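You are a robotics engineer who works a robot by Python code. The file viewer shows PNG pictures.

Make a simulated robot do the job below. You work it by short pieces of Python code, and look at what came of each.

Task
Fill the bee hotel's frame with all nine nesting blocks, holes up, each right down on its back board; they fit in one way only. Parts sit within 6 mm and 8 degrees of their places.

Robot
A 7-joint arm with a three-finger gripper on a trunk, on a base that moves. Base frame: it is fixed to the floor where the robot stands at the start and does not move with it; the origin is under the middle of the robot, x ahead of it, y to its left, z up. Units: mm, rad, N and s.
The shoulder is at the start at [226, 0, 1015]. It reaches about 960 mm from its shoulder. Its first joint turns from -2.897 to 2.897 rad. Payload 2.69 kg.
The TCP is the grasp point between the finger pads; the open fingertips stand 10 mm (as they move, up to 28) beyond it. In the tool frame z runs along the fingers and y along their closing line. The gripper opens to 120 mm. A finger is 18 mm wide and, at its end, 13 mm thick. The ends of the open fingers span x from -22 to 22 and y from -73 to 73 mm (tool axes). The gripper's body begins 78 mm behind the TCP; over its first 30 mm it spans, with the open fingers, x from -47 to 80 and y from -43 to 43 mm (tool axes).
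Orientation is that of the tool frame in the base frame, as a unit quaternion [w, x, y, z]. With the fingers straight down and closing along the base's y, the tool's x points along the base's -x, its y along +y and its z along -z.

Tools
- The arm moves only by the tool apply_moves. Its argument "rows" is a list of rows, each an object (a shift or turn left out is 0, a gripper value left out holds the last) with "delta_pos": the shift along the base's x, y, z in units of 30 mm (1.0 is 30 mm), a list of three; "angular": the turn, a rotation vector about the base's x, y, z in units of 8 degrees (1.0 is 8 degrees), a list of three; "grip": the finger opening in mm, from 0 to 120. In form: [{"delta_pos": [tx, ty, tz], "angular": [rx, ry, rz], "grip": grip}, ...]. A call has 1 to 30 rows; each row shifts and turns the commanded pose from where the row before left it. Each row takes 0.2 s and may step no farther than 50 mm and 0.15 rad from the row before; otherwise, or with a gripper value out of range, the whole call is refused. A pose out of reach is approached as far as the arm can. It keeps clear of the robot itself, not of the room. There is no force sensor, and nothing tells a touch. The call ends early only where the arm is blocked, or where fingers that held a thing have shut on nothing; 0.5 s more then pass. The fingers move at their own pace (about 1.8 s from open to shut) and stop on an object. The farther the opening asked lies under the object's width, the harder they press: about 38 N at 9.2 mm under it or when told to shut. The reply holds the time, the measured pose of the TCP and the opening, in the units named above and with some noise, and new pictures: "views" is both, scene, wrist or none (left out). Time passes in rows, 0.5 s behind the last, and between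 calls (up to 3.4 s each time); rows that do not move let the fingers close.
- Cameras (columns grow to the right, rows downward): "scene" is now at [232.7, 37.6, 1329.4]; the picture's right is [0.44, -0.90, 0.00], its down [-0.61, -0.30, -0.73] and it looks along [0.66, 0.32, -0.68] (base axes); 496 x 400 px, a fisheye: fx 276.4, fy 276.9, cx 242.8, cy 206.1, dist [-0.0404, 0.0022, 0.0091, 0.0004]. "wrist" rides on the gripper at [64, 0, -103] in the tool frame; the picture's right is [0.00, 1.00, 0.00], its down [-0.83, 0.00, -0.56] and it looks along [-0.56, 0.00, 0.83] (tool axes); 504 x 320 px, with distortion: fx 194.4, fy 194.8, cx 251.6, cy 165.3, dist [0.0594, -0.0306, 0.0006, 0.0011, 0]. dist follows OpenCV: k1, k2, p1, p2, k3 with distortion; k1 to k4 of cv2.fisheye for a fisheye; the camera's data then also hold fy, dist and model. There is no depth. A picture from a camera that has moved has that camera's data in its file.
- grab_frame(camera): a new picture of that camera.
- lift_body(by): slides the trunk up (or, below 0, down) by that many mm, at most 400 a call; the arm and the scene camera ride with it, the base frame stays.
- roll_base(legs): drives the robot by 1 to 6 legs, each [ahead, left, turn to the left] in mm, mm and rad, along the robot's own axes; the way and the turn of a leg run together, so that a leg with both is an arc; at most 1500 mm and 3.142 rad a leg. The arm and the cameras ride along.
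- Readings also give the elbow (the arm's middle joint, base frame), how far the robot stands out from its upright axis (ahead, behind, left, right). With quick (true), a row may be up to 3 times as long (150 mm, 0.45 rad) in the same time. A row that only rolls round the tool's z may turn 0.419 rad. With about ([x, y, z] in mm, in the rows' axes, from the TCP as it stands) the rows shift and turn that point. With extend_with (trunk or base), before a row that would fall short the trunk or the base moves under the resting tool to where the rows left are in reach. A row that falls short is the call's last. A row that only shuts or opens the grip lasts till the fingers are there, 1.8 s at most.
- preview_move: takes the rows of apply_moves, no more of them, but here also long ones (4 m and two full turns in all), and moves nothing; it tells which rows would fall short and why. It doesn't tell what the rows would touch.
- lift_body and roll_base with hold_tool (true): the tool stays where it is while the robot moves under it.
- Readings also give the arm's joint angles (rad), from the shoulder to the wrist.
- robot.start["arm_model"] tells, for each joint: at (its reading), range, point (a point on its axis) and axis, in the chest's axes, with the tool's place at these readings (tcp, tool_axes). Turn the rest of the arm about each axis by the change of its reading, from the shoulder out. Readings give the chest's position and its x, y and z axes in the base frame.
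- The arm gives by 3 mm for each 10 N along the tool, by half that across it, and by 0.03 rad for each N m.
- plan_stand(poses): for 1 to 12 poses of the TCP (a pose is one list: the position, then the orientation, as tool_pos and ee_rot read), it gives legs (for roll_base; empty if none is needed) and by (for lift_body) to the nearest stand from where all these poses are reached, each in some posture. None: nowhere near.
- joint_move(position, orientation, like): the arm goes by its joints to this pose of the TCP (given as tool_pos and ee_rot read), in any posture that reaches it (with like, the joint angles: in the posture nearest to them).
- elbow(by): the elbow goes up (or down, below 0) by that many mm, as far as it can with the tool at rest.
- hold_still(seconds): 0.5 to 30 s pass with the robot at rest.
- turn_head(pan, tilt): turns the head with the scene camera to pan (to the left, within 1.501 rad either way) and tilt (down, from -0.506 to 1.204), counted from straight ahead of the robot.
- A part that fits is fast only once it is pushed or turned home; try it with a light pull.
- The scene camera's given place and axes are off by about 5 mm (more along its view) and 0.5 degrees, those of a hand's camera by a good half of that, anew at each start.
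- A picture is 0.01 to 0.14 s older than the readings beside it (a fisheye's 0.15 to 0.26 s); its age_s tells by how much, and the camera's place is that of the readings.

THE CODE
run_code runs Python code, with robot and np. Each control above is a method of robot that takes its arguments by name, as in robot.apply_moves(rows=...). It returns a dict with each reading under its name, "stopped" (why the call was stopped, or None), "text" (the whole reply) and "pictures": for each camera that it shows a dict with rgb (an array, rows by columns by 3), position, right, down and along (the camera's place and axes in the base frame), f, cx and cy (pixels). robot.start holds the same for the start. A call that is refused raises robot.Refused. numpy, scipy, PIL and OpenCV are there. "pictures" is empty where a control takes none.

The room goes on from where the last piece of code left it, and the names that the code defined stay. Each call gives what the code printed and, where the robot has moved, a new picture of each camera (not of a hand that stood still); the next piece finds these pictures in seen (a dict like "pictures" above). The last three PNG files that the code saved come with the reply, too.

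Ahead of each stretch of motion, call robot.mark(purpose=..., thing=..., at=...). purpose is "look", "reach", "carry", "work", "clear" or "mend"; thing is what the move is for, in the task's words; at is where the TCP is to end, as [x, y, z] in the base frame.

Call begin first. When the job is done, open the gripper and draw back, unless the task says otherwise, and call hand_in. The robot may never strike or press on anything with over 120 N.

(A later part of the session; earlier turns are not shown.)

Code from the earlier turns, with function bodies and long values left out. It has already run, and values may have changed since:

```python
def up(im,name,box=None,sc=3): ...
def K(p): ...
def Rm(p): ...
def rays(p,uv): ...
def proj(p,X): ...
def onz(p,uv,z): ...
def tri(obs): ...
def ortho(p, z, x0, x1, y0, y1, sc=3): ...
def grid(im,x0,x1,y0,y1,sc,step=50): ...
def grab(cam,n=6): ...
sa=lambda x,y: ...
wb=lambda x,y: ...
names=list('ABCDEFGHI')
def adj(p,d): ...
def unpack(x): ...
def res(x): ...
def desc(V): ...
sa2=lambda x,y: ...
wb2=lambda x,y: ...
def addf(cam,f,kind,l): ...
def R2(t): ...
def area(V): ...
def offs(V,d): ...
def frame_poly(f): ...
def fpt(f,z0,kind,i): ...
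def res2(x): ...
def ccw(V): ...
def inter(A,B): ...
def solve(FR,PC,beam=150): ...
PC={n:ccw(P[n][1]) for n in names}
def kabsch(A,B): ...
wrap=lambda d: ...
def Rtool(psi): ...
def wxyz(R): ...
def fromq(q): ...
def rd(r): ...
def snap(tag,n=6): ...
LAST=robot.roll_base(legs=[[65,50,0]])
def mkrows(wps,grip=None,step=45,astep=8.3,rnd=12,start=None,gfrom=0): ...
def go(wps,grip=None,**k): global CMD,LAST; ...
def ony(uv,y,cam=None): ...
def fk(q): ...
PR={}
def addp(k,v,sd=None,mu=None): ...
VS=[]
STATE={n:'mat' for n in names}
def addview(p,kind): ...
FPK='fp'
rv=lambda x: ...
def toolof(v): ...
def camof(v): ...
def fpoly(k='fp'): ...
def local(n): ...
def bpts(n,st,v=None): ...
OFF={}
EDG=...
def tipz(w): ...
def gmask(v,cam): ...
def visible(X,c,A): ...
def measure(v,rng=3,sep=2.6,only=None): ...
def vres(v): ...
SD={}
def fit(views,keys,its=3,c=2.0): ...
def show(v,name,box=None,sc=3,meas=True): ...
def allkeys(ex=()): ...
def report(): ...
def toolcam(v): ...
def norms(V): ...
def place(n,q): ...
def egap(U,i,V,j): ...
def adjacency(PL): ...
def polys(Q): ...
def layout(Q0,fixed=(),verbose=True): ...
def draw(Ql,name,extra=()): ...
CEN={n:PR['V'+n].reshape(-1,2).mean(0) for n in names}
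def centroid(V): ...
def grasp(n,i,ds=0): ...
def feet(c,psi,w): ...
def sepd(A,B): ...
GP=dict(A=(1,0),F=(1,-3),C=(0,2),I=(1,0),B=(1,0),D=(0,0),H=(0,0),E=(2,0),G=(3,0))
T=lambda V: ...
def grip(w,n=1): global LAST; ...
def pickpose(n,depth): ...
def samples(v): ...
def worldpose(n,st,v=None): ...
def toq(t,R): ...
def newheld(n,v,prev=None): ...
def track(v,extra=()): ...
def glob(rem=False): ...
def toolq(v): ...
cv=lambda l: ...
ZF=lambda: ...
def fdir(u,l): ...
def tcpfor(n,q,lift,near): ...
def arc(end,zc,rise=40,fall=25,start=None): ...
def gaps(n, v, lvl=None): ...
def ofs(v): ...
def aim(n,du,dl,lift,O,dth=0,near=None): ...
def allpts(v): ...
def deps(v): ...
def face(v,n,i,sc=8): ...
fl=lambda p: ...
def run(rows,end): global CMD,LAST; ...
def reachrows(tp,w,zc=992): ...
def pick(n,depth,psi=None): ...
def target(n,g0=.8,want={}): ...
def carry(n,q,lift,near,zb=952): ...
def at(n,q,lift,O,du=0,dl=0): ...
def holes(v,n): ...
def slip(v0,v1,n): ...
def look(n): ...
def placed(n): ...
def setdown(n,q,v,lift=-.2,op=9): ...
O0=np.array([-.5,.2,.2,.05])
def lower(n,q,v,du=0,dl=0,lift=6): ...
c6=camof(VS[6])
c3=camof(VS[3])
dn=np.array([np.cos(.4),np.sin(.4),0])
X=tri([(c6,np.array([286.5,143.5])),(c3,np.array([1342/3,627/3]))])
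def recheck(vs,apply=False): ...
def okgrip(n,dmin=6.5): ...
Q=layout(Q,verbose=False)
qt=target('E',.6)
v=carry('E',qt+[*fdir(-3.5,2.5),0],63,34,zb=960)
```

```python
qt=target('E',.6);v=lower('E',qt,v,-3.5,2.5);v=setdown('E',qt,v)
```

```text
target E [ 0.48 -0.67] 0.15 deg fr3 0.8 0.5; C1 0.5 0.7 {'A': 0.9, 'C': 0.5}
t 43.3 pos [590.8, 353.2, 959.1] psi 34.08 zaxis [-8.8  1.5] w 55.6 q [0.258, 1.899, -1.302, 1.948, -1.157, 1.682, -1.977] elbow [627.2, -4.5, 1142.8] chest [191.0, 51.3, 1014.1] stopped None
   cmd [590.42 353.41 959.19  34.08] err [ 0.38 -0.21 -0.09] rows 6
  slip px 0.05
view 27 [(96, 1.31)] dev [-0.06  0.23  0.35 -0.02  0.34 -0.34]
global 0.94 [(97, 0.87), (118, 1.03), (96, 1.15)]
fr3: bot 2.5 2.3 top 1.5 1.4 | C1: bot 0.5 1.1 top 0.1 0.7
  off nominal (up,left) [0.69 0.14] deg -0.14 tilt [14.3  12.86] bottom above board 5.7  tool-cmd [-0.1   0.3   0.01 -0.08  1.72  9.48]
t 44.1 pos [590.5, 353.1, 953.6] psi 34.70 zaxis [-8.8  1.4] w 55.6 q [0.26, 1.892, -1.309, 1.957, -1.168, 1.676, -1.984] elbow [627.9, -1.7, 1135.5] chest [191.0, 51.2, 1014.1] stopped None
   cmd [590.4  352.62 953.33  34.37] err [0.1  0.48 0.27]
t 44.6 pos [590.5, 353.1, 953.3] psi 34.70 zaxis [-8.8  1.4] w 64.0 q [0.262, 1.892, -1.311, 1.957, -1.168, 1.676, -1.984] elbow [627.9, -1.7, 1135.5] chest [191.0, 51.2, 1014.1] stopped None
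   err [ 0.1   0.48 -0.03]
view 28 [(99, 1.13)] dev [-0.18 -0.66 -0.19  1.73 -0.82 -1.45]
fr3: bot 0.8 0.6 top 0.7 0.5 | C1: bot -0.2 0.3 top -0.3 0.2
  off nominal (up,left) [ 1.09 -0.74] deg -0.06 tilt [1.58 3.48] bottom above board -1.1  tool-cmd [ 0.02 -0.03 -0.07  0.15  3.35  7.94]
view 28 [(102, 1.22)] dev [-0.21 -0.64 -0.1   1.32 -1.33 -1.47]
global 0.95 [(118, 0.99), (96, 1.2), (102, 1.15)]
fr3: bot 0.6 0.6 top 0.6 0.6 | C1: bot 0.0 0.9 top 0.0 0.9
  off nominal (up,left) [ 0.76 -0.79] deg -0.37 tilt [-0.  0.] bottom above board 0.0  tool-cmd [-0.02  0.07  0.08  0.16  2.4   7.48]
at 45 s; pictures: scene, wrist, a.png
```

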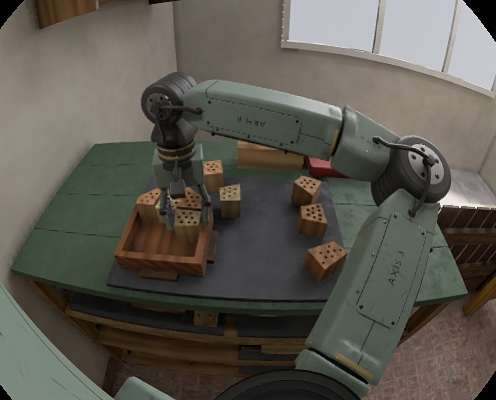

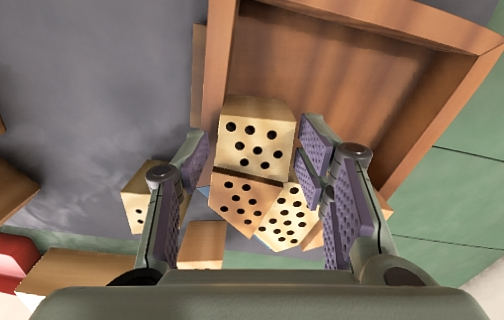

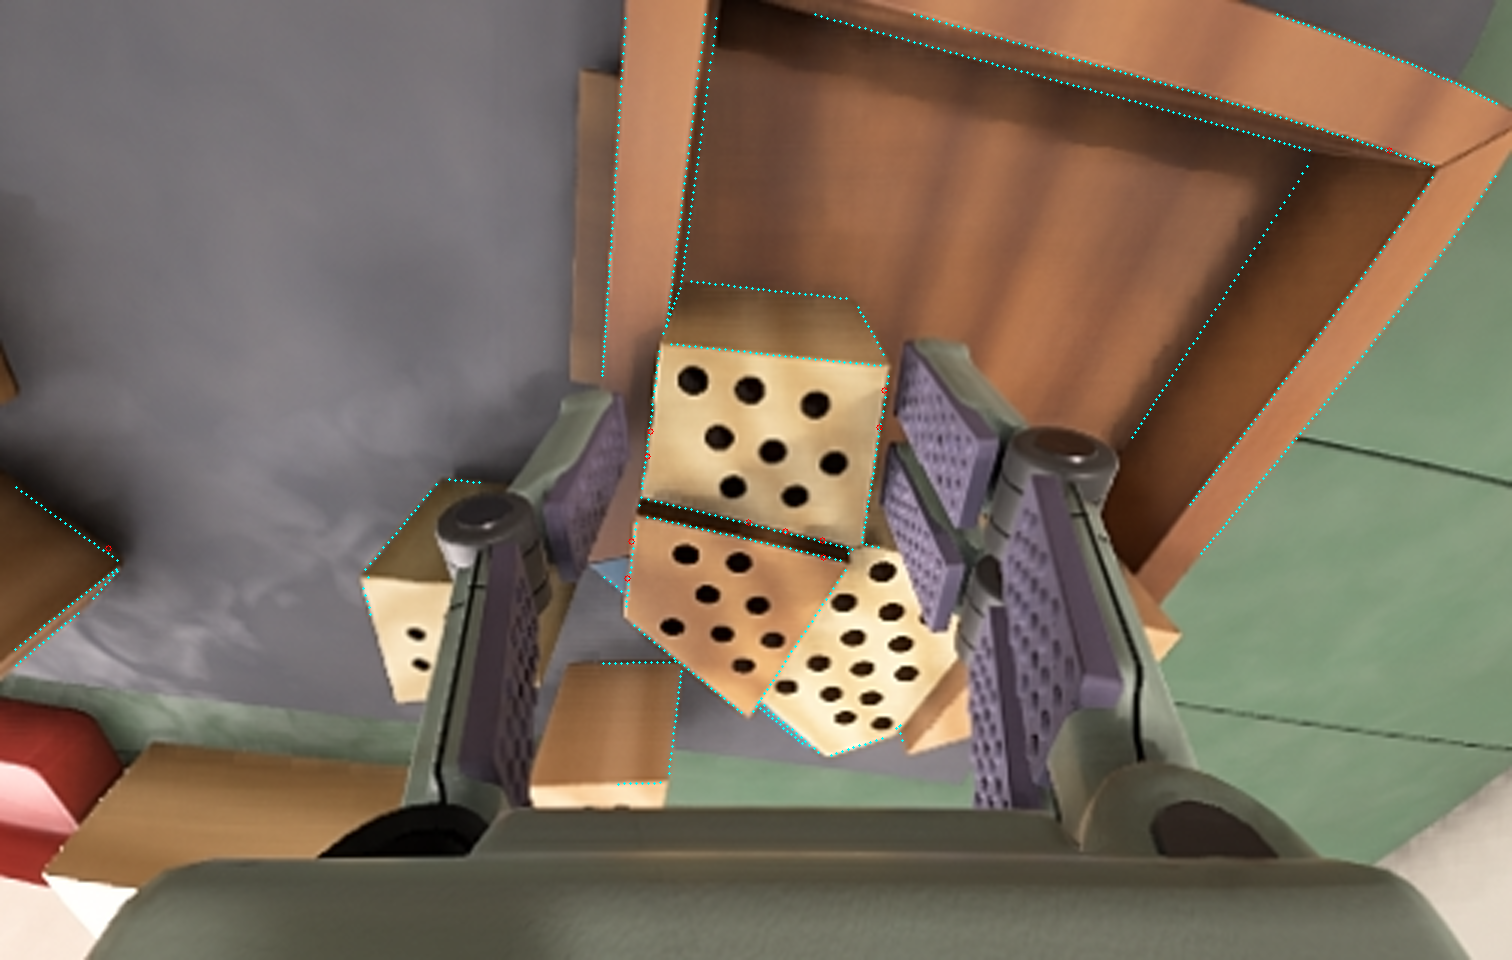

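```python
import copy
sv=copy.deepcopy(PR)
groups={'fpa':range(10,12),'fpb':range(12,14),'fpc':range(16,19),'fpd':range(19,22),'fpe':range(22,24),'fpf':range(26,29)}
for k,r in groups.items():
    addp(k,PR['fp'],[2,2,.02])
    for i in r: VS[i]['fp']=k
glob();glob(True)
for k in groups: print(k,(PR[k]-PR['fp'])*[1,1,57.3],SD[k]*[1,1,57.3])
report()
for u in VS: print(u['id'],u['p'].get('tag'),PR['c%d'%u['id']]*[1,1,1,1e3,1e3,1e3],round(float(np.median(np.abs(vres(u)))*1.48),2))
```

```text
global 0.94 [(118, 1.01), (96, 1.08), (102, 1.08)]
global 0.93 [(118, 0.96), (97, 1.05), (103, 1.11)]
fpa [-0.03 -0.12  0.04] [0.14 0.15 0.05]
fpb [-0.02 -0.18  0.04] [0.14 0.15 0.05]
fpc [-0.1   0.13 -0.01] [0.14 0.15 0.05]
fpd [-0.03  0.17 -0.02] [0.15 0.15 0.05]
fpe [ 0.24  0.35 -0.03] [0.23 0.16 0.06]
fpf [-0.03 -0.2  -0.02] [0.14 0.15 0.05]
z0 [873.62] +- [0.44]
fp [495.13 366.8   23.09] +- [0.14 0.14 0.04]
fs [151.69 136.06 201.92  14.04  44.73  13.83] +- [0.1  0.1  0.14 0.01 0.08 0.05]
mw [  2.1   -2.02   1.35  -4.09  -2.17 -10.35] +- [0.11 0.11 0.36 0.32 0.65 0.73]
ms [-1.41  3.37 -0.28 -1.96  7.94 -3.95] +- [0.58 0.83 1.67 2.53 3.02 0.79]
iw [-0.21  0.18 -0.56 -0.32  1.07 -0.45] +- [0.17 0.26 0.05 0.22 0.47 0.2 ]
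is [-0.45  1.67  0.24  0.1   1.09  0.27] +- [0.7  1.09 0.81 0.65 2.28 1.98]
bw [0.06] +- [0.01]
bs [0.12] +- [0.01]
tp [0.] +- [0.04]
A [47.] [0.07] [627.09 225.95] [25.28 74.57 50.11 67.51 42.89] [ 97.87 140.05  85.76  96.44 119.88] 4178
B [52.97] [0.08] [706.73 318.77] [57.   49.59 43.46 43.13] [ 90.    73.87 100.17  95.95] 2290
C [56.69] [0.09] [733.24 485.23] [66.73 53.75 34.4  53.93] [ 60.12  83.47  85.39 131.02] 2482
D [57.] [0.09] [770.36 403.19] [58.8  41.25 55.88 52.87] [ 90.    84.18 108.04  77.78] 2650
E [50.97] [0.09] [814.46 310.84] [39.06 57.58 49.83 48.35] [95.67 95.12 74.21 95.01] 2320
F [55.02] [0.08] [747.66 237.31] [43.14 73.13 71.29 22.03] [ 94.05  94.04  40.32 131.6 ] 2161
G [59.04] [0.08] [813.75 168.57] [49.77 36.02 60.49 60.9 ] [ 85.13 106.09  99.44  69.34] 2585
H [46.92] [0.08] [735.14 131.86] [63.3  49.58 36.98 55.77] [ 71.29  79.96 106.25 102.5 ] 2552
I [48.67] [0.13] [640.92  72.54] [39.26 59.41 52.59 67.75] [ 81.37 111.88  81.14  85.61] 2858
gap 1.231603935421694 (array([136.06, 100.45, 100.45, 136.06, 151.69]), array([ 90.  , 130.97,  98.06, 130.97,  90.  ]), 25634)
0 start [ 0.18  0.27 -0.22 -0.01  1.15  0.2 ] 1.0
1 roll [-0.62 -0.87  0.34 -0.83 -0.85 -0.6 ] 0.83
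2 v1 [ 0.67 -0.18  0.08  0.63  0.8  -0.85] 0.94
3 v2 [-0.14  0.1  -0.51  1.39 -1.53 -1.44] 0.92
4 v3 [-0.14  0.42 -1.07 -2.66  1.11 -0.51] 1.03
5 None [ 0.11  0.11 -0.01 -0.12  0.4   0.11] 0.81
6 None [-0.27  0.06  0.13  0.26 -0.16 -0.16] 0.69
7 None [ 0.09 -0.17 -0.18 -0.16 -0.15  0.01] 0.66
8 A open [ 0.04 -0.62 -1.07 -0.52 -1.96 -0.18] 1.08
9 A shut [ 0.01  0.96 -1.29 -0.51 -3.96  0.24] 1.01
10 A [ 0.53 -0.06  0.06 -2.14 -0.74  1.11] 0.75
11 A [-0.83 -0.16 -0.55 -1.9   1.64  1.81] 0.57
12 A [-0.19  0.15  0.19 -2.64  0.61  0.59] 0.67
13 A placed [ 0.08 -0.7  -0.1  -0.94  0.63  1.24] 0.84
14 F open [-0.04 -0.02  1.14 -0.32 -0.08  0.5 ] 1.47
15 F shut [-0.03 -0.27  0.72 -0.27 -0.2   0.25] 1.0
16 F [-0.62 -0.13 -0.08 -0.36 -0.08  2.97] 0.92
17 F [ 0.62 -0.34  0.73 -1.59 -1.83 -0.55] 1.07
18 F placed [-0.33  0.43  0.32 -1.91 -2.47 -0.73] 0.97
19 C open [ 0.31 -0.07 -0.17 -0.77 -2.07 -0.18] 1.01
20 C shut [ 0.36 -0.06 -0.25  0.36 -1.87 -0.64] 0.99
21 C [-0.03  0.64 -0.01  0.28 -3.07 -2.77] 0.9
22 C [ 0.44  1.06 -0.03 -0.16  0.04 -0.94] 1.03
23 C placed [ 0.35  0.13 -0.31 -0.39  0.18 -1.1 ] 1.12
24 E open [-0.11 -0.24  0.56 -1.07 -1.07 -0.83] 0.78
25 E shut [-0.14 -0.23  0.82 -0.4  -0.63 -1.01] 0.86
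26 E [-0.24  0.28  0.47 -2.85 -6.68  4.32] 0.96
27 E [-0.01  0.14  0.32 -0.23  0.56  0.4 ] 1.05
28 E placed [-0.17 -0.68 -0.05  0.49 -1.09 -0.78] 1.11
at 45 s; pictures: none, as the robot has not moved
```

```python
for u in VS:u['fp']='fp'
for k in groups: PR.pop(k)
glob()
GP['B']=(1,-1)
v=pick('B',14,-46);okgrip('B')
Q=layout(Q,verbose=False);qt=target('B',.7)
v=carry('B',qt+[*fdir(3,-3),0],42,-140,zb=960)
```

```text
global 0.95 [(118, 0.93), (97, 1.19), (103, 1.2)]
B [706.95 315.43 939.78 -46.89] W 53.5
t 47.6 pos [705.7, 315.2, 940.7] psi -46.77 zaxis [0.8 1.8] w 68.1 q [0.354, 1.906, -1.436, 1.738, -1.216, 1.641, -0.904] elbow [619.1, -32.5, 1136.5] chest [190.7, 51.3, 1016.1] stopped None
   cmd [706.95 315.43 939.78 -46.89] err [-1.25 -0.23  0.92] rows 13
view 29 [(119, 2.14)] dev [ 0.68 -0.22  0.44 -1.53 -2.22 -0.82]
  arrival error [ 0.24 -0.05  0.58 -0.02]
t 48.6 pos [705.8, 315.1, 940.7] psi -46.77 zaxis [0.8 1.8] w 53.4 q [0.354, 1.906, -1.436, 1.738, -1.216, 1.641, -0.906] elbow [619.1, -32.5, 1136.5] chest [190.7, 51.3, 1016.1] stopped None
   err [-1.15 -0.33  0.92]
view 30 [(118, 1.98)] dev [ 0.81  0.03  0.25 -2.33 -3.76 -0.44]
global 0.97 [(103, 1.24), (119, 1.29), (118, 0.9)]
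  in hand [ -1.5    1.81 -14.84  47.27   2.65  -0.22] depth 12.6 moved [ 0.52 -0.   -0.74  0.44  2.21 -2.69]
target B [-0.35  0.47] -0.23 deg fr0 0.7 0.7; fr4 0.7 0.7 {}
t 51.7 pos [498.4, 421.1, 997.5] psi -141.10 zaxis [1.9 0.7] w 53.4 q [-0.005, 1.976, -1.258, 1.895, -1.087, 1.716, 1.325] elbow [618.6, 87.3, 1166.0] chest [190.9, 50.5, 1014.8] stopped None
   cmd [ 498.33  421.08  997.05 -141.2 ] err [0.07 0.02 0.45] rows 13
  slip px 0.15
view 31 [(101, 1.46)] dev [-0.64  0.41  0.26 -0.43 -2.04 -1.98]
global 0.97 [(119, 1.05), (118, 0.97), (101, 1.0)]
fr0: bot 4.0 4.0 top 3.6 3.6 | fr4: bot 4.9 5.0 top 4.3 4.3
  off nominal (up,left) [ 3.28 -2.49] deg -0.34 tilt [ -1.91 -13.42] bottom above board 42.4  tool-cmd [ 0.17  0.56  0.76 -0.06  0.93 -6.34]
at 52 s; pictures: scene, wrist, a.png
```

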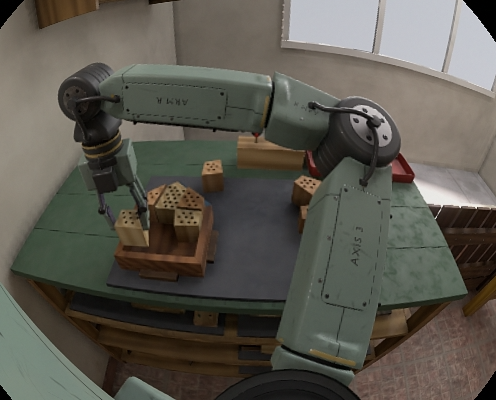

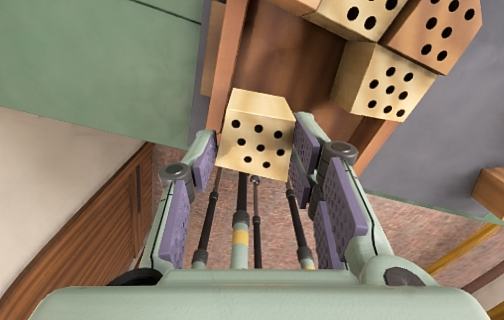

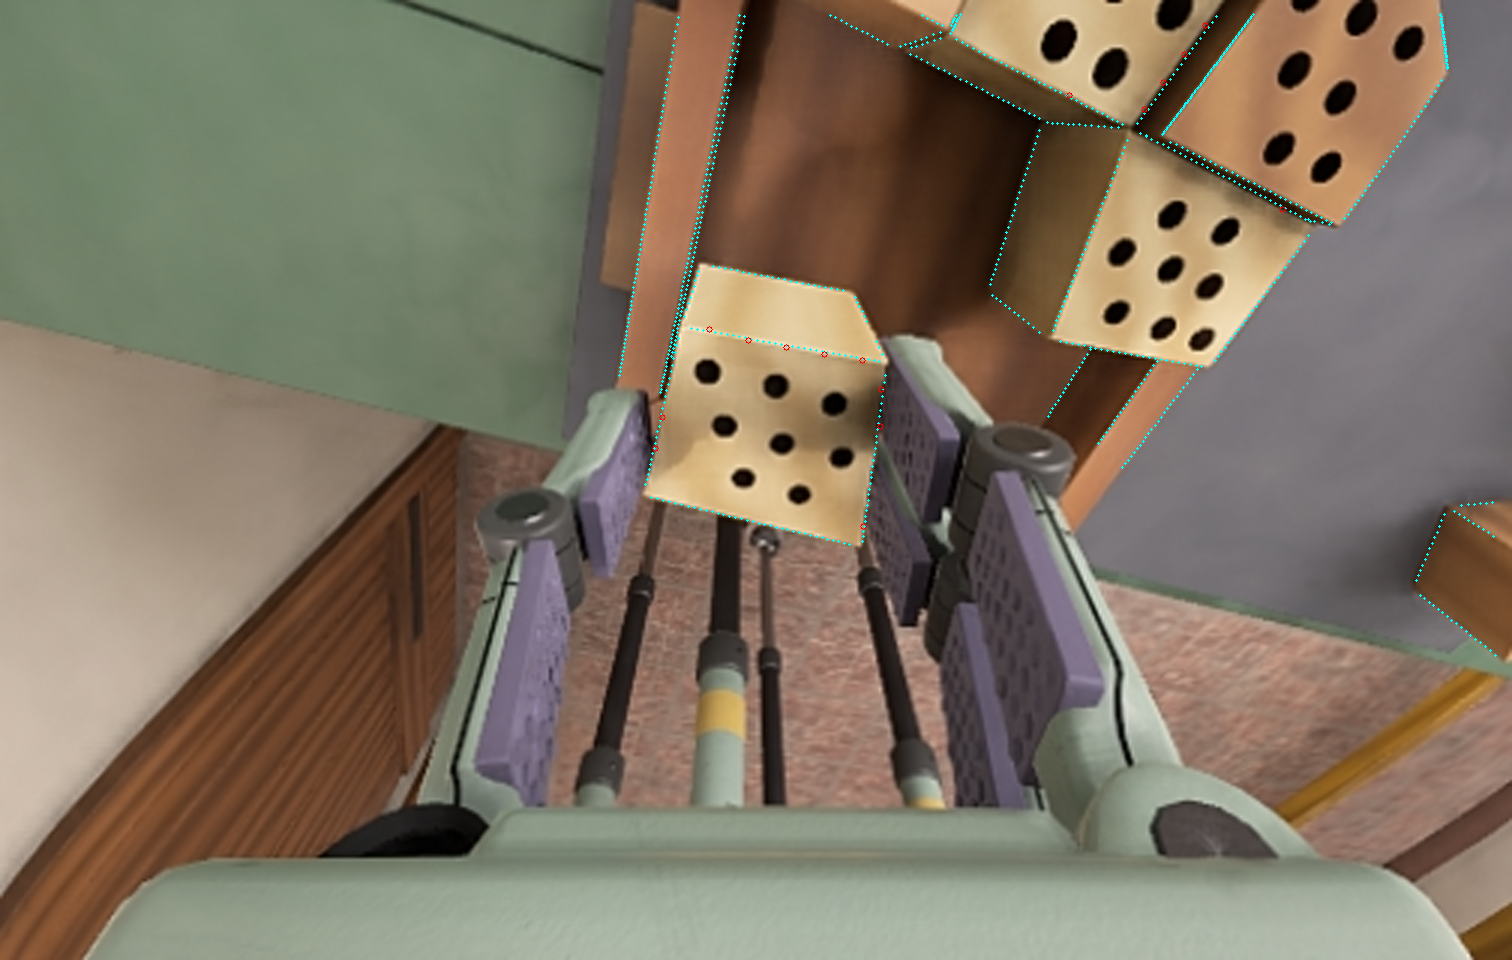

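```python
qt=target('B',.7);v=lower('B',qt,v,2.5,-2.5);v=setdown('B',qt,v)
```

```text
target B [-0.32  0.42] -0.25 deg fr0 0.7 0.7; fr4 0.7 0.7 {}
t 52.9 pos [496.6, 423.7, 961.6] psi -140.95 zaxis [ 4.4 -0.5] w 53.4 q [-0.007, 1.939, -1.316, 1.953, -1.136, 1.655, 1.346] elbow [619.7, 86.9, 1156.1] chest [190.8, 50.6, 1014.8] stopped None
   cmd [ 495.13  422.2   960.96 -141.18] err [1.47 1.5  0.64] rows 4
  slip px 0.13
view 32 [(97, 1.8)] dev [-1.19 -0.63  0.7  -0.02 -5.7  -0.96]
global 0.97 [(118, 1.03), (101, 0.85), (97, 1.39)]
fr0: bot 1.9 1.6 top 1.1 0.8 | fr4: bot 2.8 2.4 top 1.5 1.1
  off nominal (up,left) [0.33 0.22] deg 0.08 tilt [ -3.75 -28.6 ] bottom above board 6.0  tool-cmd [ 0.03  1.    0.84  0.12  1.99 -9.27]
t 53.8 pos [495.4, 422.6, 955.5] psi -141.57 zaxis [3.8 1.3] w 53.4 q [-0.005, 1.936, -1.326, 1.963, -1.143, 1.644, 1.36] elbow [623.8, 88.8, 1151.0] chest [190.9, 50.6, 1014.8] stopped None
   cmd [ 494.6   422.17  954.81 -141.51] err [0.8  0.43 0.69]
t 54.3 pos [495.3, 422.5, 955.3] psi -141.46 zaxis [3.8 1.3] w 62.3 q [-0.005, 1.936, -1.326, 1.963, -1.145, 1.644, 1.36] elbow [623.8, 88.8, 1151.0] chest [190.9, 50.6, 1014.8] stopped None
   err [0.7  0.33 0.49]
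view 33 [(95, 1.43)] dev [-0.45  0.34  0.01 -0.43 -4.42 -2.01]
fr0: bot 1.2 1.6 top 1.1 1.5 | fr4: bot 0.1 0.6 top -0.8 -0.2
  off nominal (up,left) [-1.41 -0.11] deg -0.83 tilt [  4.3  -15.63] bottom above board -1.8  tool-cmd [-0.15  0.73  0.5  -0.11  0.81 -7.6 ]
NOT DOWN?
at 54 s; pictures: scene, wrist, a.png
```

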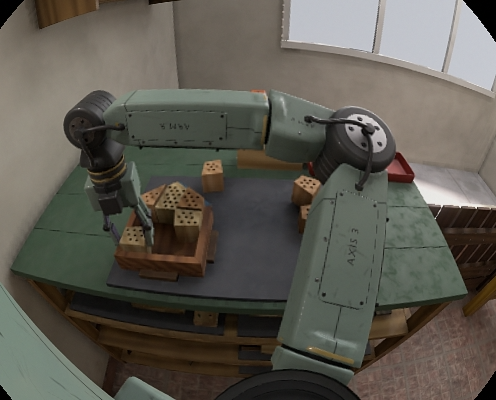

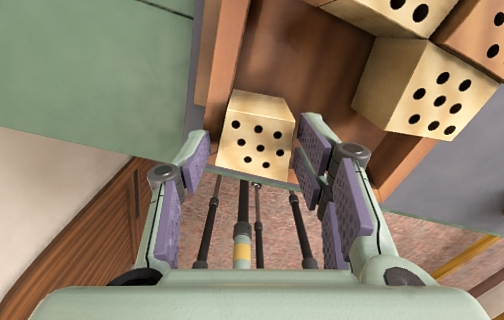

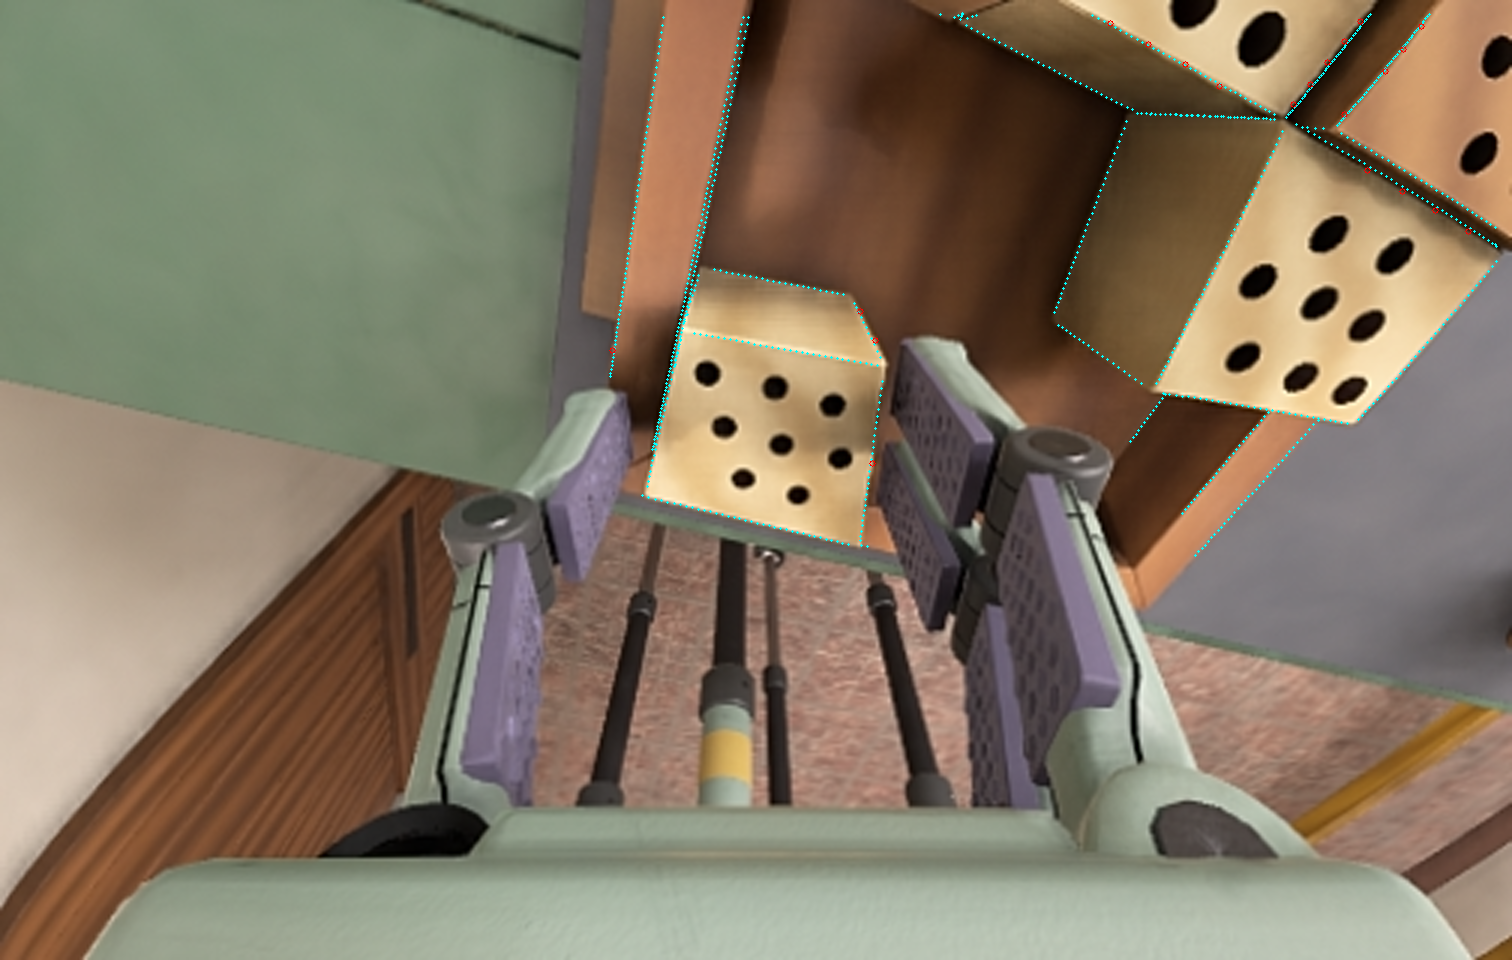

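```python
def resid(v):
    r=vres(v)*v['m'][:,8];A=allpts(v);cam=camof(v);o=[]
    for e in np.unique(v['m'][:,9]).astype(int):
        a,b,n,k=EDG[e];I=v['m'][:,9]==e;m=v['m'][I][0]
        if n=='fr': c=A[:5].mean(0);idx=a%5
        else: c=A[OFF[n]:OFF[n]+len(PC[n])].mean(0);idx=(a-OFF[n])%len(PC[n])
        sg=np.sign((m[3:5]-proj(cam,c)[0])@m[5:7]);o.append('%s%s%d %+.2f'%(n,k,idx,-sg*np.median(r[I])))
    print(v['id'],v['p'].get('tag'),' '.join(o))
for i in(23,28,29,30,31,32,33): resid(VS[i])
up(v['p']['rgb'],'a.png',(300,0,504,160),7);up(v['p']['rgb'],'b.png',(200,80,310,195),9);up(VS[29]['p']['rgb'],'c.png',(200,80,310,195),9)
```

```text
23 C placed frit0 -0.00 frot0 +0.06 frib0 -0.16 frot1 +0.20 frit3 +0.05 frot3 +0.03 At1 +0.65 At2 +0.15 Ab2 -0.14 At4 -0.21 Bv0 +0.08 Bt1 +0.02 Bt2 -0.49 Bb2 -0.14 Bv2 -0.01 Ct0 -0.08 Ct1 +0.02 Cb1 +0.01 Ct2 -0.29 Ct3 -0.03 Dt0 +0.00 Dv0 -0.02 Dt1 -0.07 Dv2 -0.06 Dt3 -0.03 Db3 -0.27 Dv3 +0.45 Eb2 +0.47 Ev2 +0.26 Ft0 -0.03 Fb0 -0.33 Fv0 +0.02 Ft1 +0.19 Fv1 +0.05 Ft2 +0.02 Ft3 -0.05 Gt0 +0.05 Gt1 +0.27 Gb1 +0.07 Gv1 -0.17 Gt2 +0.03 Gb2 -0.17 Gv2 -0.04 Gt3 -0.06 Gv3 -0.00 Ht1 +0.29 Ht2 +0.24 Hb2 -0.14 Hv2 +0.01 Hb3 +0.19
28 E placed frit0 -0.06 frot0 +0.11 frib0 -0.02 frot1 +0.27 frit3 +0.03 frot3 -0.06 frib3 -0.35 frit4 +0.29 frot4 -0.06 frib4 -0.04 At0 +0.39 At4 -0.33 Bt0 +0.02 Bv0 +0.02 Bb3 +0.31 Ct0 +0.23 Ct1 -0.18 Ct2 +0.45 Ct3 -0.07 Dt3 +0.18 Db3 -0.22 Dv3 +0.08 Et0 -0.05 Et1 -0.27 Et2 -0.31 Et3 -0.14 Eb3 -0.15 Ev3 +0.13 Gv1 -0.03 Gb2 +1.31 Gv2 +0.03
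29 B open frot0 +0.01 frit1 +0.91 frot1 -0.32 Bt0 -0.16 Bt1 -0.23 Bt2 -0.01 Bb2 -0.01 Bv2 +0.10 Bt3 -0.16 Bv3 -0.00 Ct2 +0.06 Ct3 -0.14 Dt0 -0.04 Dt1 +0.06 Dt2 -0.07 Dt3 +0.12 Db3 -0.22 Dv3 +0.07 Gb1 +0.11 Gv1 +0.12 Gb2 -0.15 Gv3 -0.03 It1 +0.26 Ib1 -0.24 Iv1 +0.02 It2 -0.27 Ib2 +0.01 Iv2 +0.04 It3 +0.05 Iv3 +0.13
30 B shut frot0 +0.01 frit1 +0.96 frot1 -0.29 Bt0 +0.06 Bt1 -0.05 Bt2 +0.98 Bb2 -0.04 Bv2 +0.13 Bt3 +0.07 Bv3 +0.50 Ct2 +0.03 Ct3 -0.66 Dt0 -0.10 Dv0 -0.03 Dt1 +0.03 Dt2 -0.12 Dt3 +0.06 Db3 -0.19 Dv3 +0.08 Gb1 +0.15 Gv1 +0.15 Gb2 -0.09 It1 +0.11 Ib1 +0.03 Iv1 +0.03 It2 -0.23 Ib2 +0.11 Iv2 +0.04 It3 +0.01 Iv3 +0.13
31 B frit0 +0.03 frot0 -0.01 frib0 +0.06 frot3 +0.02 At2 -0.02 Ab2 +0.06 At3 -1.07 Bt0 +0.01 Bt1 -0.18 Bt2 -0.05 Bb2 +0.05 Bv2 +0.19 Bt3 -0.25 Ct0 -0.10 Ct1 -0.12 Ct2 +0.05 Ct3 -0.02 Et0 -0.09 Et1 -0.72 Et2 -0.13 Eb2 +0.32 Ev2 +0.10 Et3 -0.17 Ev3 +0.13 Ft0 +0.16 Fb0 +0.26 Ib1 -0.23 Ib2 -0.23 Iv2 +0.02 Iv3 +0.03
32 B frit0 -0.00 frot0 -0.02 frib0 -0.03 frot3 -0.04 At2 -0.31 Ab2 +0.16 Av2 -0.16 At3 -1.07 Bt0 -0.03 Bt1 -0.14 Bt2 -0.08 Bb2 -0.02 Bv2 +0.26 Bt3 -0.12 Ct0 -0.02 Ct1 -0.04 Et0 -0.02 Et1 -1.11 Et2 -0.08 Eb2 +0.25 Ev2 -0.06 Et3 +0.00 Ev3 +0.19 Fb0 +0.50 Ib2 -0.27
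33 B placed frit0 +0.03 frot0 +0.07 frib0 +0.02 frot3 -0.03 frot4 -0.01 At2 -0.45 Ab2 +0.22 Av2 +0.03 At3 +1.19 Bt0 -0.04 Bt1 -0.06 Bt2 -0.12 Bb2 +0.12 Bv2 +0.64 Bt3 +0.13 Ct0 -0.41 Ct1 -0.02 Et0 -0.02 Et1 -1.34 Et2 -0.11 Eb2 +0.33 Et3 -0.05 Ev3 +0.31
at 54 s; pictures: a.png, b.png, c.png
```

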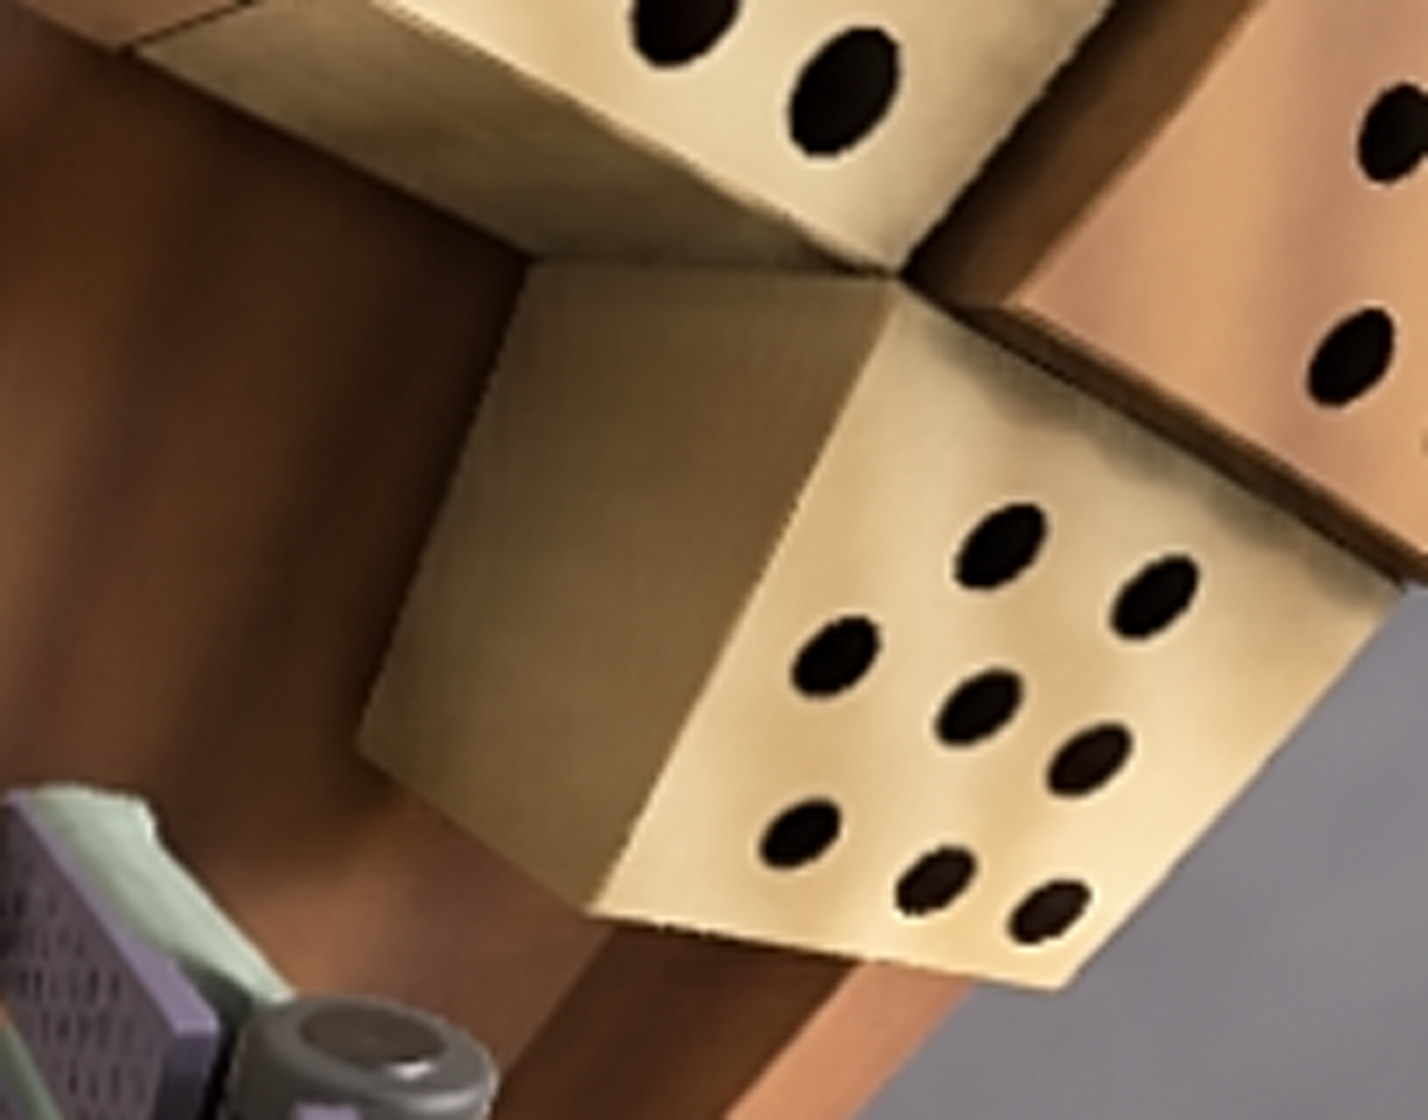

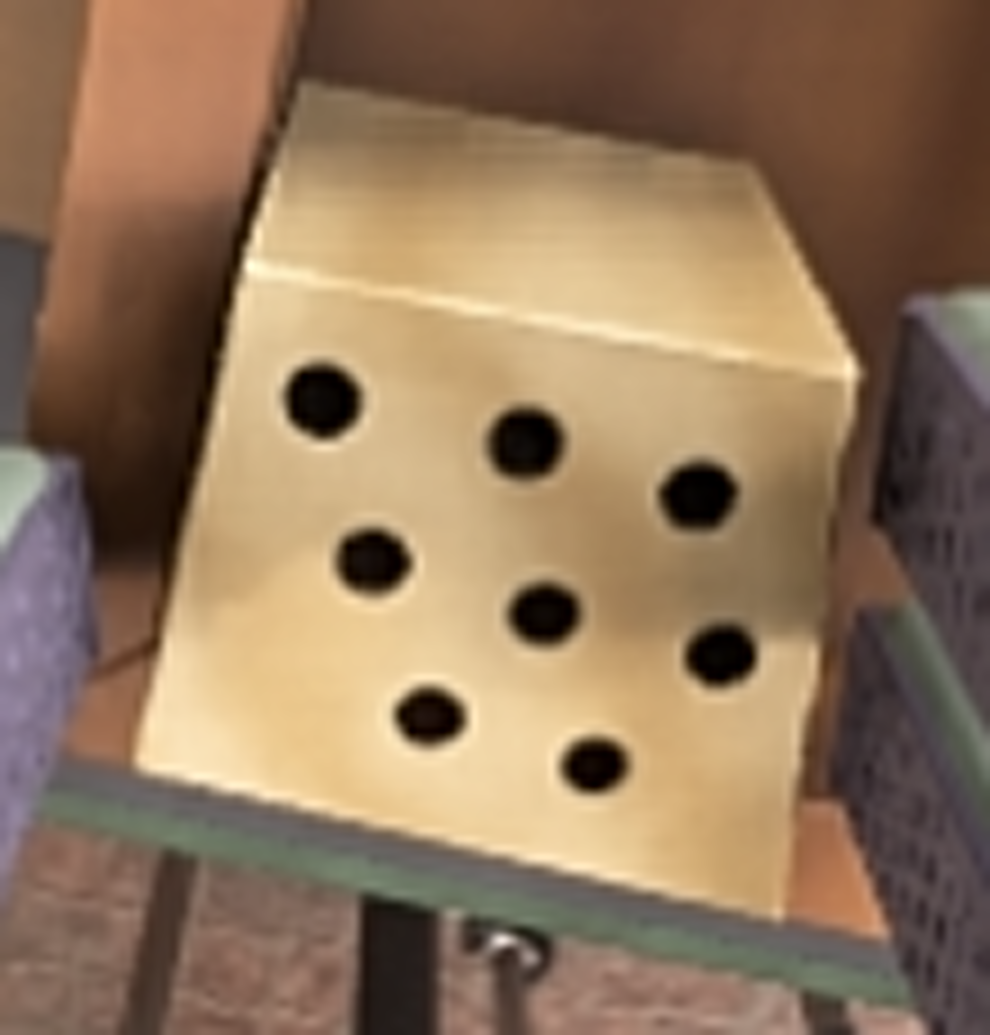

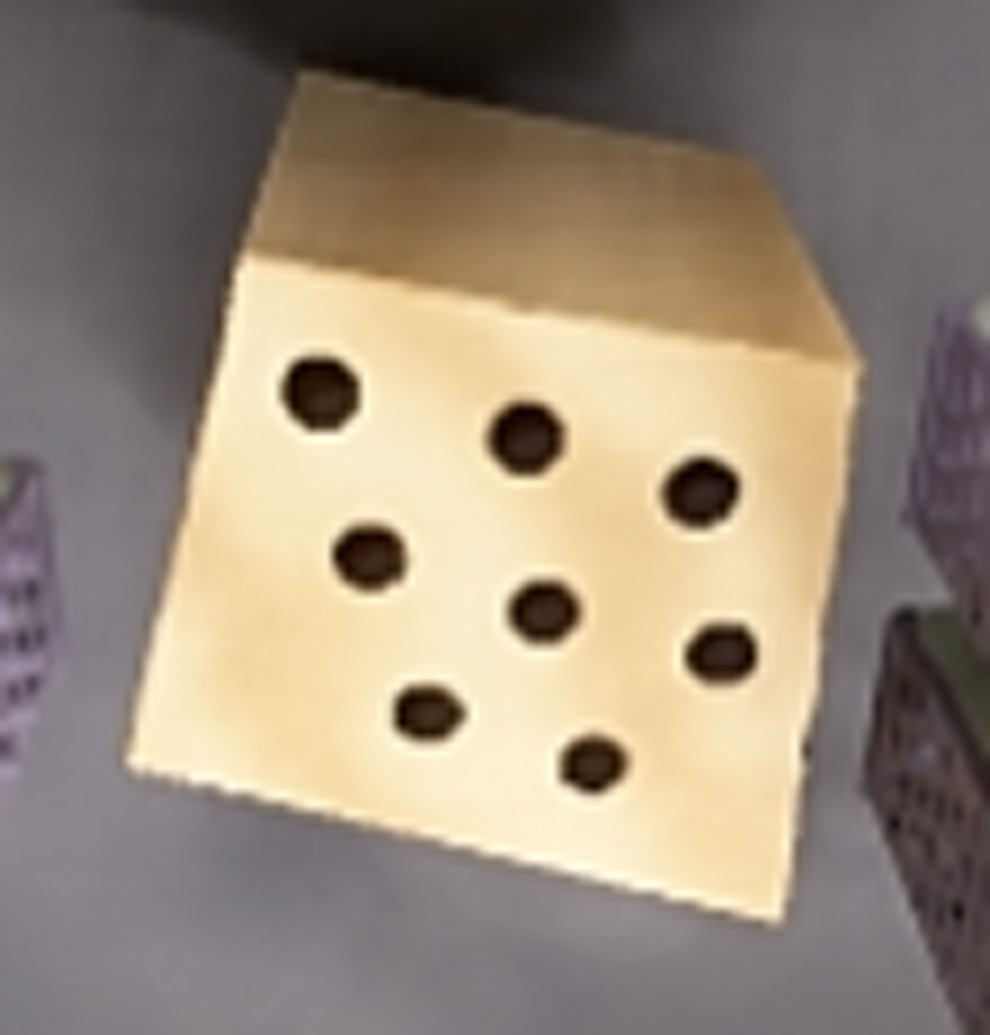

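```python
addp('ch',[.8],.3)
_measure=measure
def measure(v,rng=3,sep=2.6,only=None):
    _measure(v,rng,sep,only);m=v['m'];A=allpts(v);cam=camof(v);ex=np.zeros((len(m),3))
    for i,row in enumerate(m):
        a,b,n,k=EDG[int(row[9])]
        if k!='t': continue
        u=A[b]-A[a];upv=A[a]-A[a+len(PC[n])];upv/=np.linalg.norm(upv);nn=np.cross(u,upv);nn/=np.linalg.norm(nn);X=A[a]+u*row[2];d=cam['position']-X
        uv=proj(cam,[X-.8*nn,X-.8*upv]);w=abs((uv[0]-uv[1])@row[5:7])
        if d@nn>0: al=.4;m[i,8]=np.hypot(row[8],.35*w)
        else: al=0 if d@(nn+upv)>0 else 1;m[i,8]=np.hypot(row[8],.15*w)
        ex[i]=-(al*nn+(1-al)*upv)
    v['m']=np.c_[m,ex]
def vres(v):
    m=v['m'];A=allpts(v);a=A[m[:,0].astype(int)];b=A[m[:,1].astype(int)]
    uv=proj(camof(v),a+(b-a)*m[:,2:3]+PR['ch'][0]*m[:,10:13])
    return (np.sum((uv-m[:,3:5])*m[:,5:7],1)+PR['b'+v['kind']][0]*m[:,7])/m[:,8]
_deps=deps
def deps(v): return _deps(v)|{'ch'}
def settle(n,v):
    k=STATE[n];q=PR.pop(k);k2='p'+k[1:];addp(k2,q[[0,1,3]],[3,3,.05]);STATE[n]=k2
    for u in VS:
        if u['st'][n]==k:u['st'][n]=k2
    track(v,[k2])
settle('B',v)
for _ in range(3): glob(True)
print(PR['ch'],SD['ch'],PR['ib'],PR['ob']);report();recheck(VS[31:34],True);gaps('B',v);Q=layout(Q)
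for i in(23,28,29,30,31,32,33): resid(VS[i])
for n in 'AFCEB': print(n,end=' ');gaps(n,v)
```

```text
view 33 [(95, 1.17)] dev [-0.02  0.29  0.39  1.6  -0.57 -2.8 ]
global 0.74 [(109, 0.66), (96, 0.83), (95, 1.07)]
global 0.73 [(109, 0.74), (95, 0.84), (95, 0.96)]
global 0.73 [(110, 0.77), (95, 0.83), (94, 0.95)]
[0.32] [0.04] [11.25 -0.18] [-2.45]
z0 [873.45] +- [0.43]
fp [495.17 366.89  23.06] +- [0.12 0.12 0.04]
fs [151.59 136.04 201.85  14.02  44.66  14.  ] +- [0.1  0.09 0.13 0.01 0.07 0.05]
mw [ 2.08 -1.96  1.32 -4.02 -2.55 -9.49] +- [0.11 0.1  0.36 0.31 0.62 0.69]
ms [-1.2   3.51 -0.28 -2.22  6.9  -3.45] +- [0.59 0.84 1.69 2.59 3.1  0.78]
iw [ 0.13 -0.14 -0.57 -0.16  1.5  -0.62] +- [0.16 0.26 0.04 0.21 0.48 0.21]
is [-0.06  1.13  0.12  0.13  0.63  0.2 ] +- [0.71 1.1  0.83 0.67 2.3  1.98]
bw [0.08] +- [0.01]
bs [0.14] +- [0.02]
tp [0.] +- [0.04]
A [47.06] [0.08] [627.06 226.08] [25.32 74.69 49.99 67.57 43.02] [ 97.99 139.96  85.72  96.73 119.59] 4187
B [53.01] [0.08] [706.67 318.84] [56.92 49.7  43.4  43.16] [ 90.11  73.83 100.12  95.94] 2290
C [57.02] [0.09] [733.2  485.18] [66.73 53.87 34.41 53.96] [ 60.18  83.46  85.32 131.04] 2486
D [57.03] [0.09] [770.28 403.16] [59.   41.24 55.88 52.92] [ 89.94  83.95 108.36  77.76] 2655
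E [51.17] [0.09] [814.12 310.84] [38.94 57.6  49.55 48.22] [95.76 94.84 74.2  95.19] 2307
F [54.98] [0.08] [747.54 237.43] [43.13 73.19 71.21 22.28] [ 94.51  93.92  40.56 131.01] 2173
G [59.] [0.09] [813.37 168.79] [49.85 36.23 60.36 60.9 ] [ 85.02 105.99  99.37  69.63] 2591
H [47.01] [0.09] [734.81 132.22] [63.17 49.75 37.09 55.74] [ 71.5   80.05 105.93 102.52] 2557
I [48.75] [0.12] [640.64  72.86] [39.36 59.67 53.01 67.8 ] [ 81.89 111.56  81.11  85.45] 2883
gap 1.170092225351779 (array([136.04, 100.38, 100.38, 136.04, 151.59]), array([ 90.  , 130.97,  98.07, 130.97,  90.  ]), 25611)
  A shift (up,left) [0.1  0.71] deg 0.24 +- [0.18 0.1  0.11] MOVED
  B shift (up,left) [0.12 0.11] deg 0.11 +- [0.17 0.13 0.15] 
  C shift (up,left) [ 0.15 -0.14] deg -0.63 +- [0.16 0.11 0.22] 
  E shift (up,left) [0.17 0.21] deg 0.01 +- [0.15 0.07 0.09] 
  F shift (up,left) [ 0.02 -0.  ] deg -0.16 +- [0.42 0.95 0.84] 
[(109, 0.58), (95, 0.57), (94, 0.92)]
global 0.72 [(109, 0.51), (95, 0.56), (94, 1.04)]
fr0: bot 0.9 1.2 top 0.9 1.2 | fr4: bot 0.5 1.0 top 0.5 1.0
  off nominal (up,left) [-0.19  0.07] deg -0.76 tilt [0. 0.] bottom above board 0.0  tool-cmd [ 0.06  0.57  0.89 -0.02  2.47 -3.92]
gap [1.16 0.  ] rms 0.12874983023154607
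fr1-A0 1.2 1.1; fr2-A4 1.1 1.1; fr0-B3 1.3 1.0; fr4-B0 1.2 1.0; fr2-C3 1.2 1.1; fr3-C2 1.4 1.2; fr3-D0 1.2 1.1; fr4-D3 1.1 1.2; fr3-E0 1.3 1.1; fr0-F3 1.2 1.3; fr1-F2 1.0 1.3; fr4-H2 1.3 1.1; fr0-I3 0.9 1.4; A3-C0 1.2 1.3; A1-F1 1.3 1.2; A2-G1 1.0 1.2; A2-I2 1.2 1.2; B2-G3 1.1 1.1; B1-H1 1.1 1.2; B2-I0 1.6 0.7; C1-E1 1.1 1.2; D1-E3 1.1 1.2; D2-H3 1.2 1.1; E2-G0 1.2 1.1; E3-H0 1.2 1.1; F0-I2 1.1 1.2; G3-H0 1.2 1.2; G2-I1 1.2 1.0
23 C placed frit0 -0.02 frot0 +0.04 frib0 -0.18 frot1 +0.12 frit3 +0.03 frot3 +0.01 At1 +0.85 At2 +0.47 Ab2 -0.12 At4 -0.31 Bv0 +0.10 Bt1 +0.04 Bt2 -0.45 Bb2 -0.11 Bv2 -0.01 Ct0 -0.37 Ct1 +0.10 Cb1 -0.02 Ct2 -0.22 Ct3 -0.05 Dt0 +0.03 Dv0 -0.05 Dt1 -0.06 Dv2 -0.14 Dt3 -0.02 Db3 -0.22 Dv3 +0.42 Eb2 +0.46 Ev2 +0.22 Ft0 +0.10 Fb0 -0.37 Fv0 -0.01 Ft1 +0.28 Fv1 -0.04 Ft2 -0.04 Ft3 +0.01 Gt0 +0.03 Gt1 +0.37 Gb1 +0.15 Gv1 -0.13 Gt2 -0.05 Gb2 -0.15 Gv2 -0.01 Gt3 -0.08 Gv3 -0.00 Ht1 +0.26 Ht2 +0.25 Hb2 -0.07 Hv2 -0.01 Hb3 +0.15
28 E placed frit0 -0.05 frot0 +0.10 frib0 -0.01 frot1 +0.19 frit3 +0.03 frot3 -0.07 frib3 -0.39 frit4 +0.19 frot4 -0.09 frib4 -0.01 At0 +0.12 Bt0 -0.01 Bv0 +0.00 Bb3 +0.40 Ct0 +0.12 Ct1 -0.37 Ct2 +0.43 Ct3 -0.06 Dt3 +0.38 Db3 +0.03 Dv3 +0.06 Et0 +0.03 Et1 +0.01 Et2 -0.50 Et3 -0.17 Eb3 -0.13 Ev3 +0.02 Gv1 +0.01 Gb2 +1.39 Gv2 +0.03
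29 B open frot0 +0.04 frit1 +1.22 frot1 -0.10 Bt0 -0.10 Bt1 -0.30 Bt2 +0.05 Bb2 -0.02 Bv2 +0.02 Bt3 -0.08 Bv3 +0.04 Ct2 +0.18 Ct3 -0.30 Dt0 -0.02 Dt1 +0.05 Dt2 -0.16 Dt3 +0.29 Db3 -0.04 Dv3 +0.08 Gb1 +0.18 Gv1 +0.10 Gb2 -0.14 Gv3 -0.07 It1 +0.35 Ib1 -0.14 Iv1 +0.02 It2 -0.31 Ib2 +0.02 Iv2 +0.01 It3 +0.00 Iv3 +0.07
30 B shut frot0 +0.04 frit1 +1.25 frot1 -0.05 Bt0 +0.06 Bt1 +0.00 Bt2 +0.99 Bb2 -0.04 Bv2 +0.68 Bt3 -0.00 Bv3 +0.23 Ct2 +0.11 Ct3 -0.17 Dt0 -0.07 Dv0 -0.04 Dt1 +0.01 Dt2 -0.23 Dt3 +0.27 Db3 -0.04 Dv3 +0.03 Gb1 +0.17 Gv1 +0.13 Gb2 -0.15 It1 +0.18 Ib1 +0.14 Iv1 +0.02 It2 -0.27 Ib2 +0.12 Iv2 +0.01 It3 +0.01 Iv3 +0.09
31 B frit0 +0.03 frot0 -0.04 frib0 +0.02 frot3 -0.01 At2 -0.09 Ab2 -0.00 At3 -0.08 Bt0 -0.02 Bt1 -0.16 Bt2 -0.01 Bb2 +0.03 Bv2 +0.39 Bt3 -0.36 Ct0 -0.17 Ct1 -0.42 Ct2 +0.06 Ct3 -0.01 Et0 -0.00 Et1 -0.40 Et2 -0.25 Eb2 +0.15 Et3 -0.43 Ev3 -0.11 Ft0 -0.20 Fb0 +0.09 Ib1 +0.01 Ib2 +0.04 Iv2 +0.04 Iv3 -0.03
32 B frit0 +0.04 frot0 +0.03 frib0 -0.06 frot3 -0.00 At2 -0.74 Ab2 -0.01 At3 +0.01 Bt0 -0.02 Bt1 -0.32 Bt2 -0.08 Bb2 -0.01 Bv2 +0.43 Bt3 -0.22 Ct0 +0.13 Ct1 -0.75 Et0 +0.02 Et1 -0.44 Et2 -0.24 Eb2 +0.16 Et3 -0.39 Ev3 -0.10 Fb0 +0.15 Ib2 -0.01
33 B placed frit0 +0.03 frot0 +0.02 frib0 -0.04 frot3 +0.09 At2 -0.85 Ab2 +0.03 At3 -0.03 Bt0 -0.04 Bt1 -0.18 Bt2 +0.34 Bb2 -0.17 Bv2 +0.07 Bt3 -0.51 Ct0 -0.43 Ct1 -0.84 Et0 +0.02 Et1 -0.33 Et2 -0.51 Eb2 +0.21 Et3 -0.51 Ev3 -0.04
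A fr1: bot 0.8 0.6 top 0.8 0.6 | fr2: bot 1.1 1.0 top 1.1 1.0 | C0: bot 2.2 2.3 top 2.2 2.3 | F1: bot 1.4 1.6 top 1.4 1.6
  off nominal (up,left) [0.34 0.31] deg 0.11 tilt [-0.  0.] bottom above board 0.0  tool-cmd [ 0.06  0.57  0.89 -0.02  2.47 -3.92]
F fr0: bot 0.7 0.7 top 0.7 0.7 | fr1: bot 0.8 0.8 top 0.8 0.8 | A1: bot 1.6 1.4 top 1.6 1.4
  off nominal (up,left) [-0.19  0.59] deg 0.19 tilt [-0.  0.] bottom above board 0.0  tool-cmd [ 0.06  0.57  0.89 -0.02  2.47 -3.92]
C fr2: bot 0.9 0.6 top 0.9 0.6 | fr3: bot 0.7 0.5 top 0.7 0.5 | A3: bot 2.3 2.2 top 2.3 2.2 | E1: bot 0.7 0.4 top 0.7 0.4
  off nominal (up,left) [-0.01 -0.66] deg 0.20 tilt [-0.  0.] bottom above board 0.0  tool-cmd [ 0.06  0.57  0.89 -0.02  2.47 -3.92]
E fr3: bot 0.8 0.7 top 0.8 0.7 | C1: bot 0.4 0.7 top 0.4 0.7
  off nominal (up,left) [ 0.55 -0.43] deg -0.04 tilt [-0.  0.] bottom above board 0.0  tool-cmd [ 0.06  0.57  0.89 -0.02  2.47 -3.92]
B fr0: bot 0.9 1.2 top 0.9 1.2 | fr4: bot 0.5 1.0 top 0.5 1.0
  off nominal (up,left) [-0.26  0.09] deg -0.74 tilt [0. 0.] bottom above board 0.0  tool-cmd [ 0.06  0.57  0.89 -0.02  2.47 -3.92]
at 54 s; pictures: none, as the robot has not moved
```

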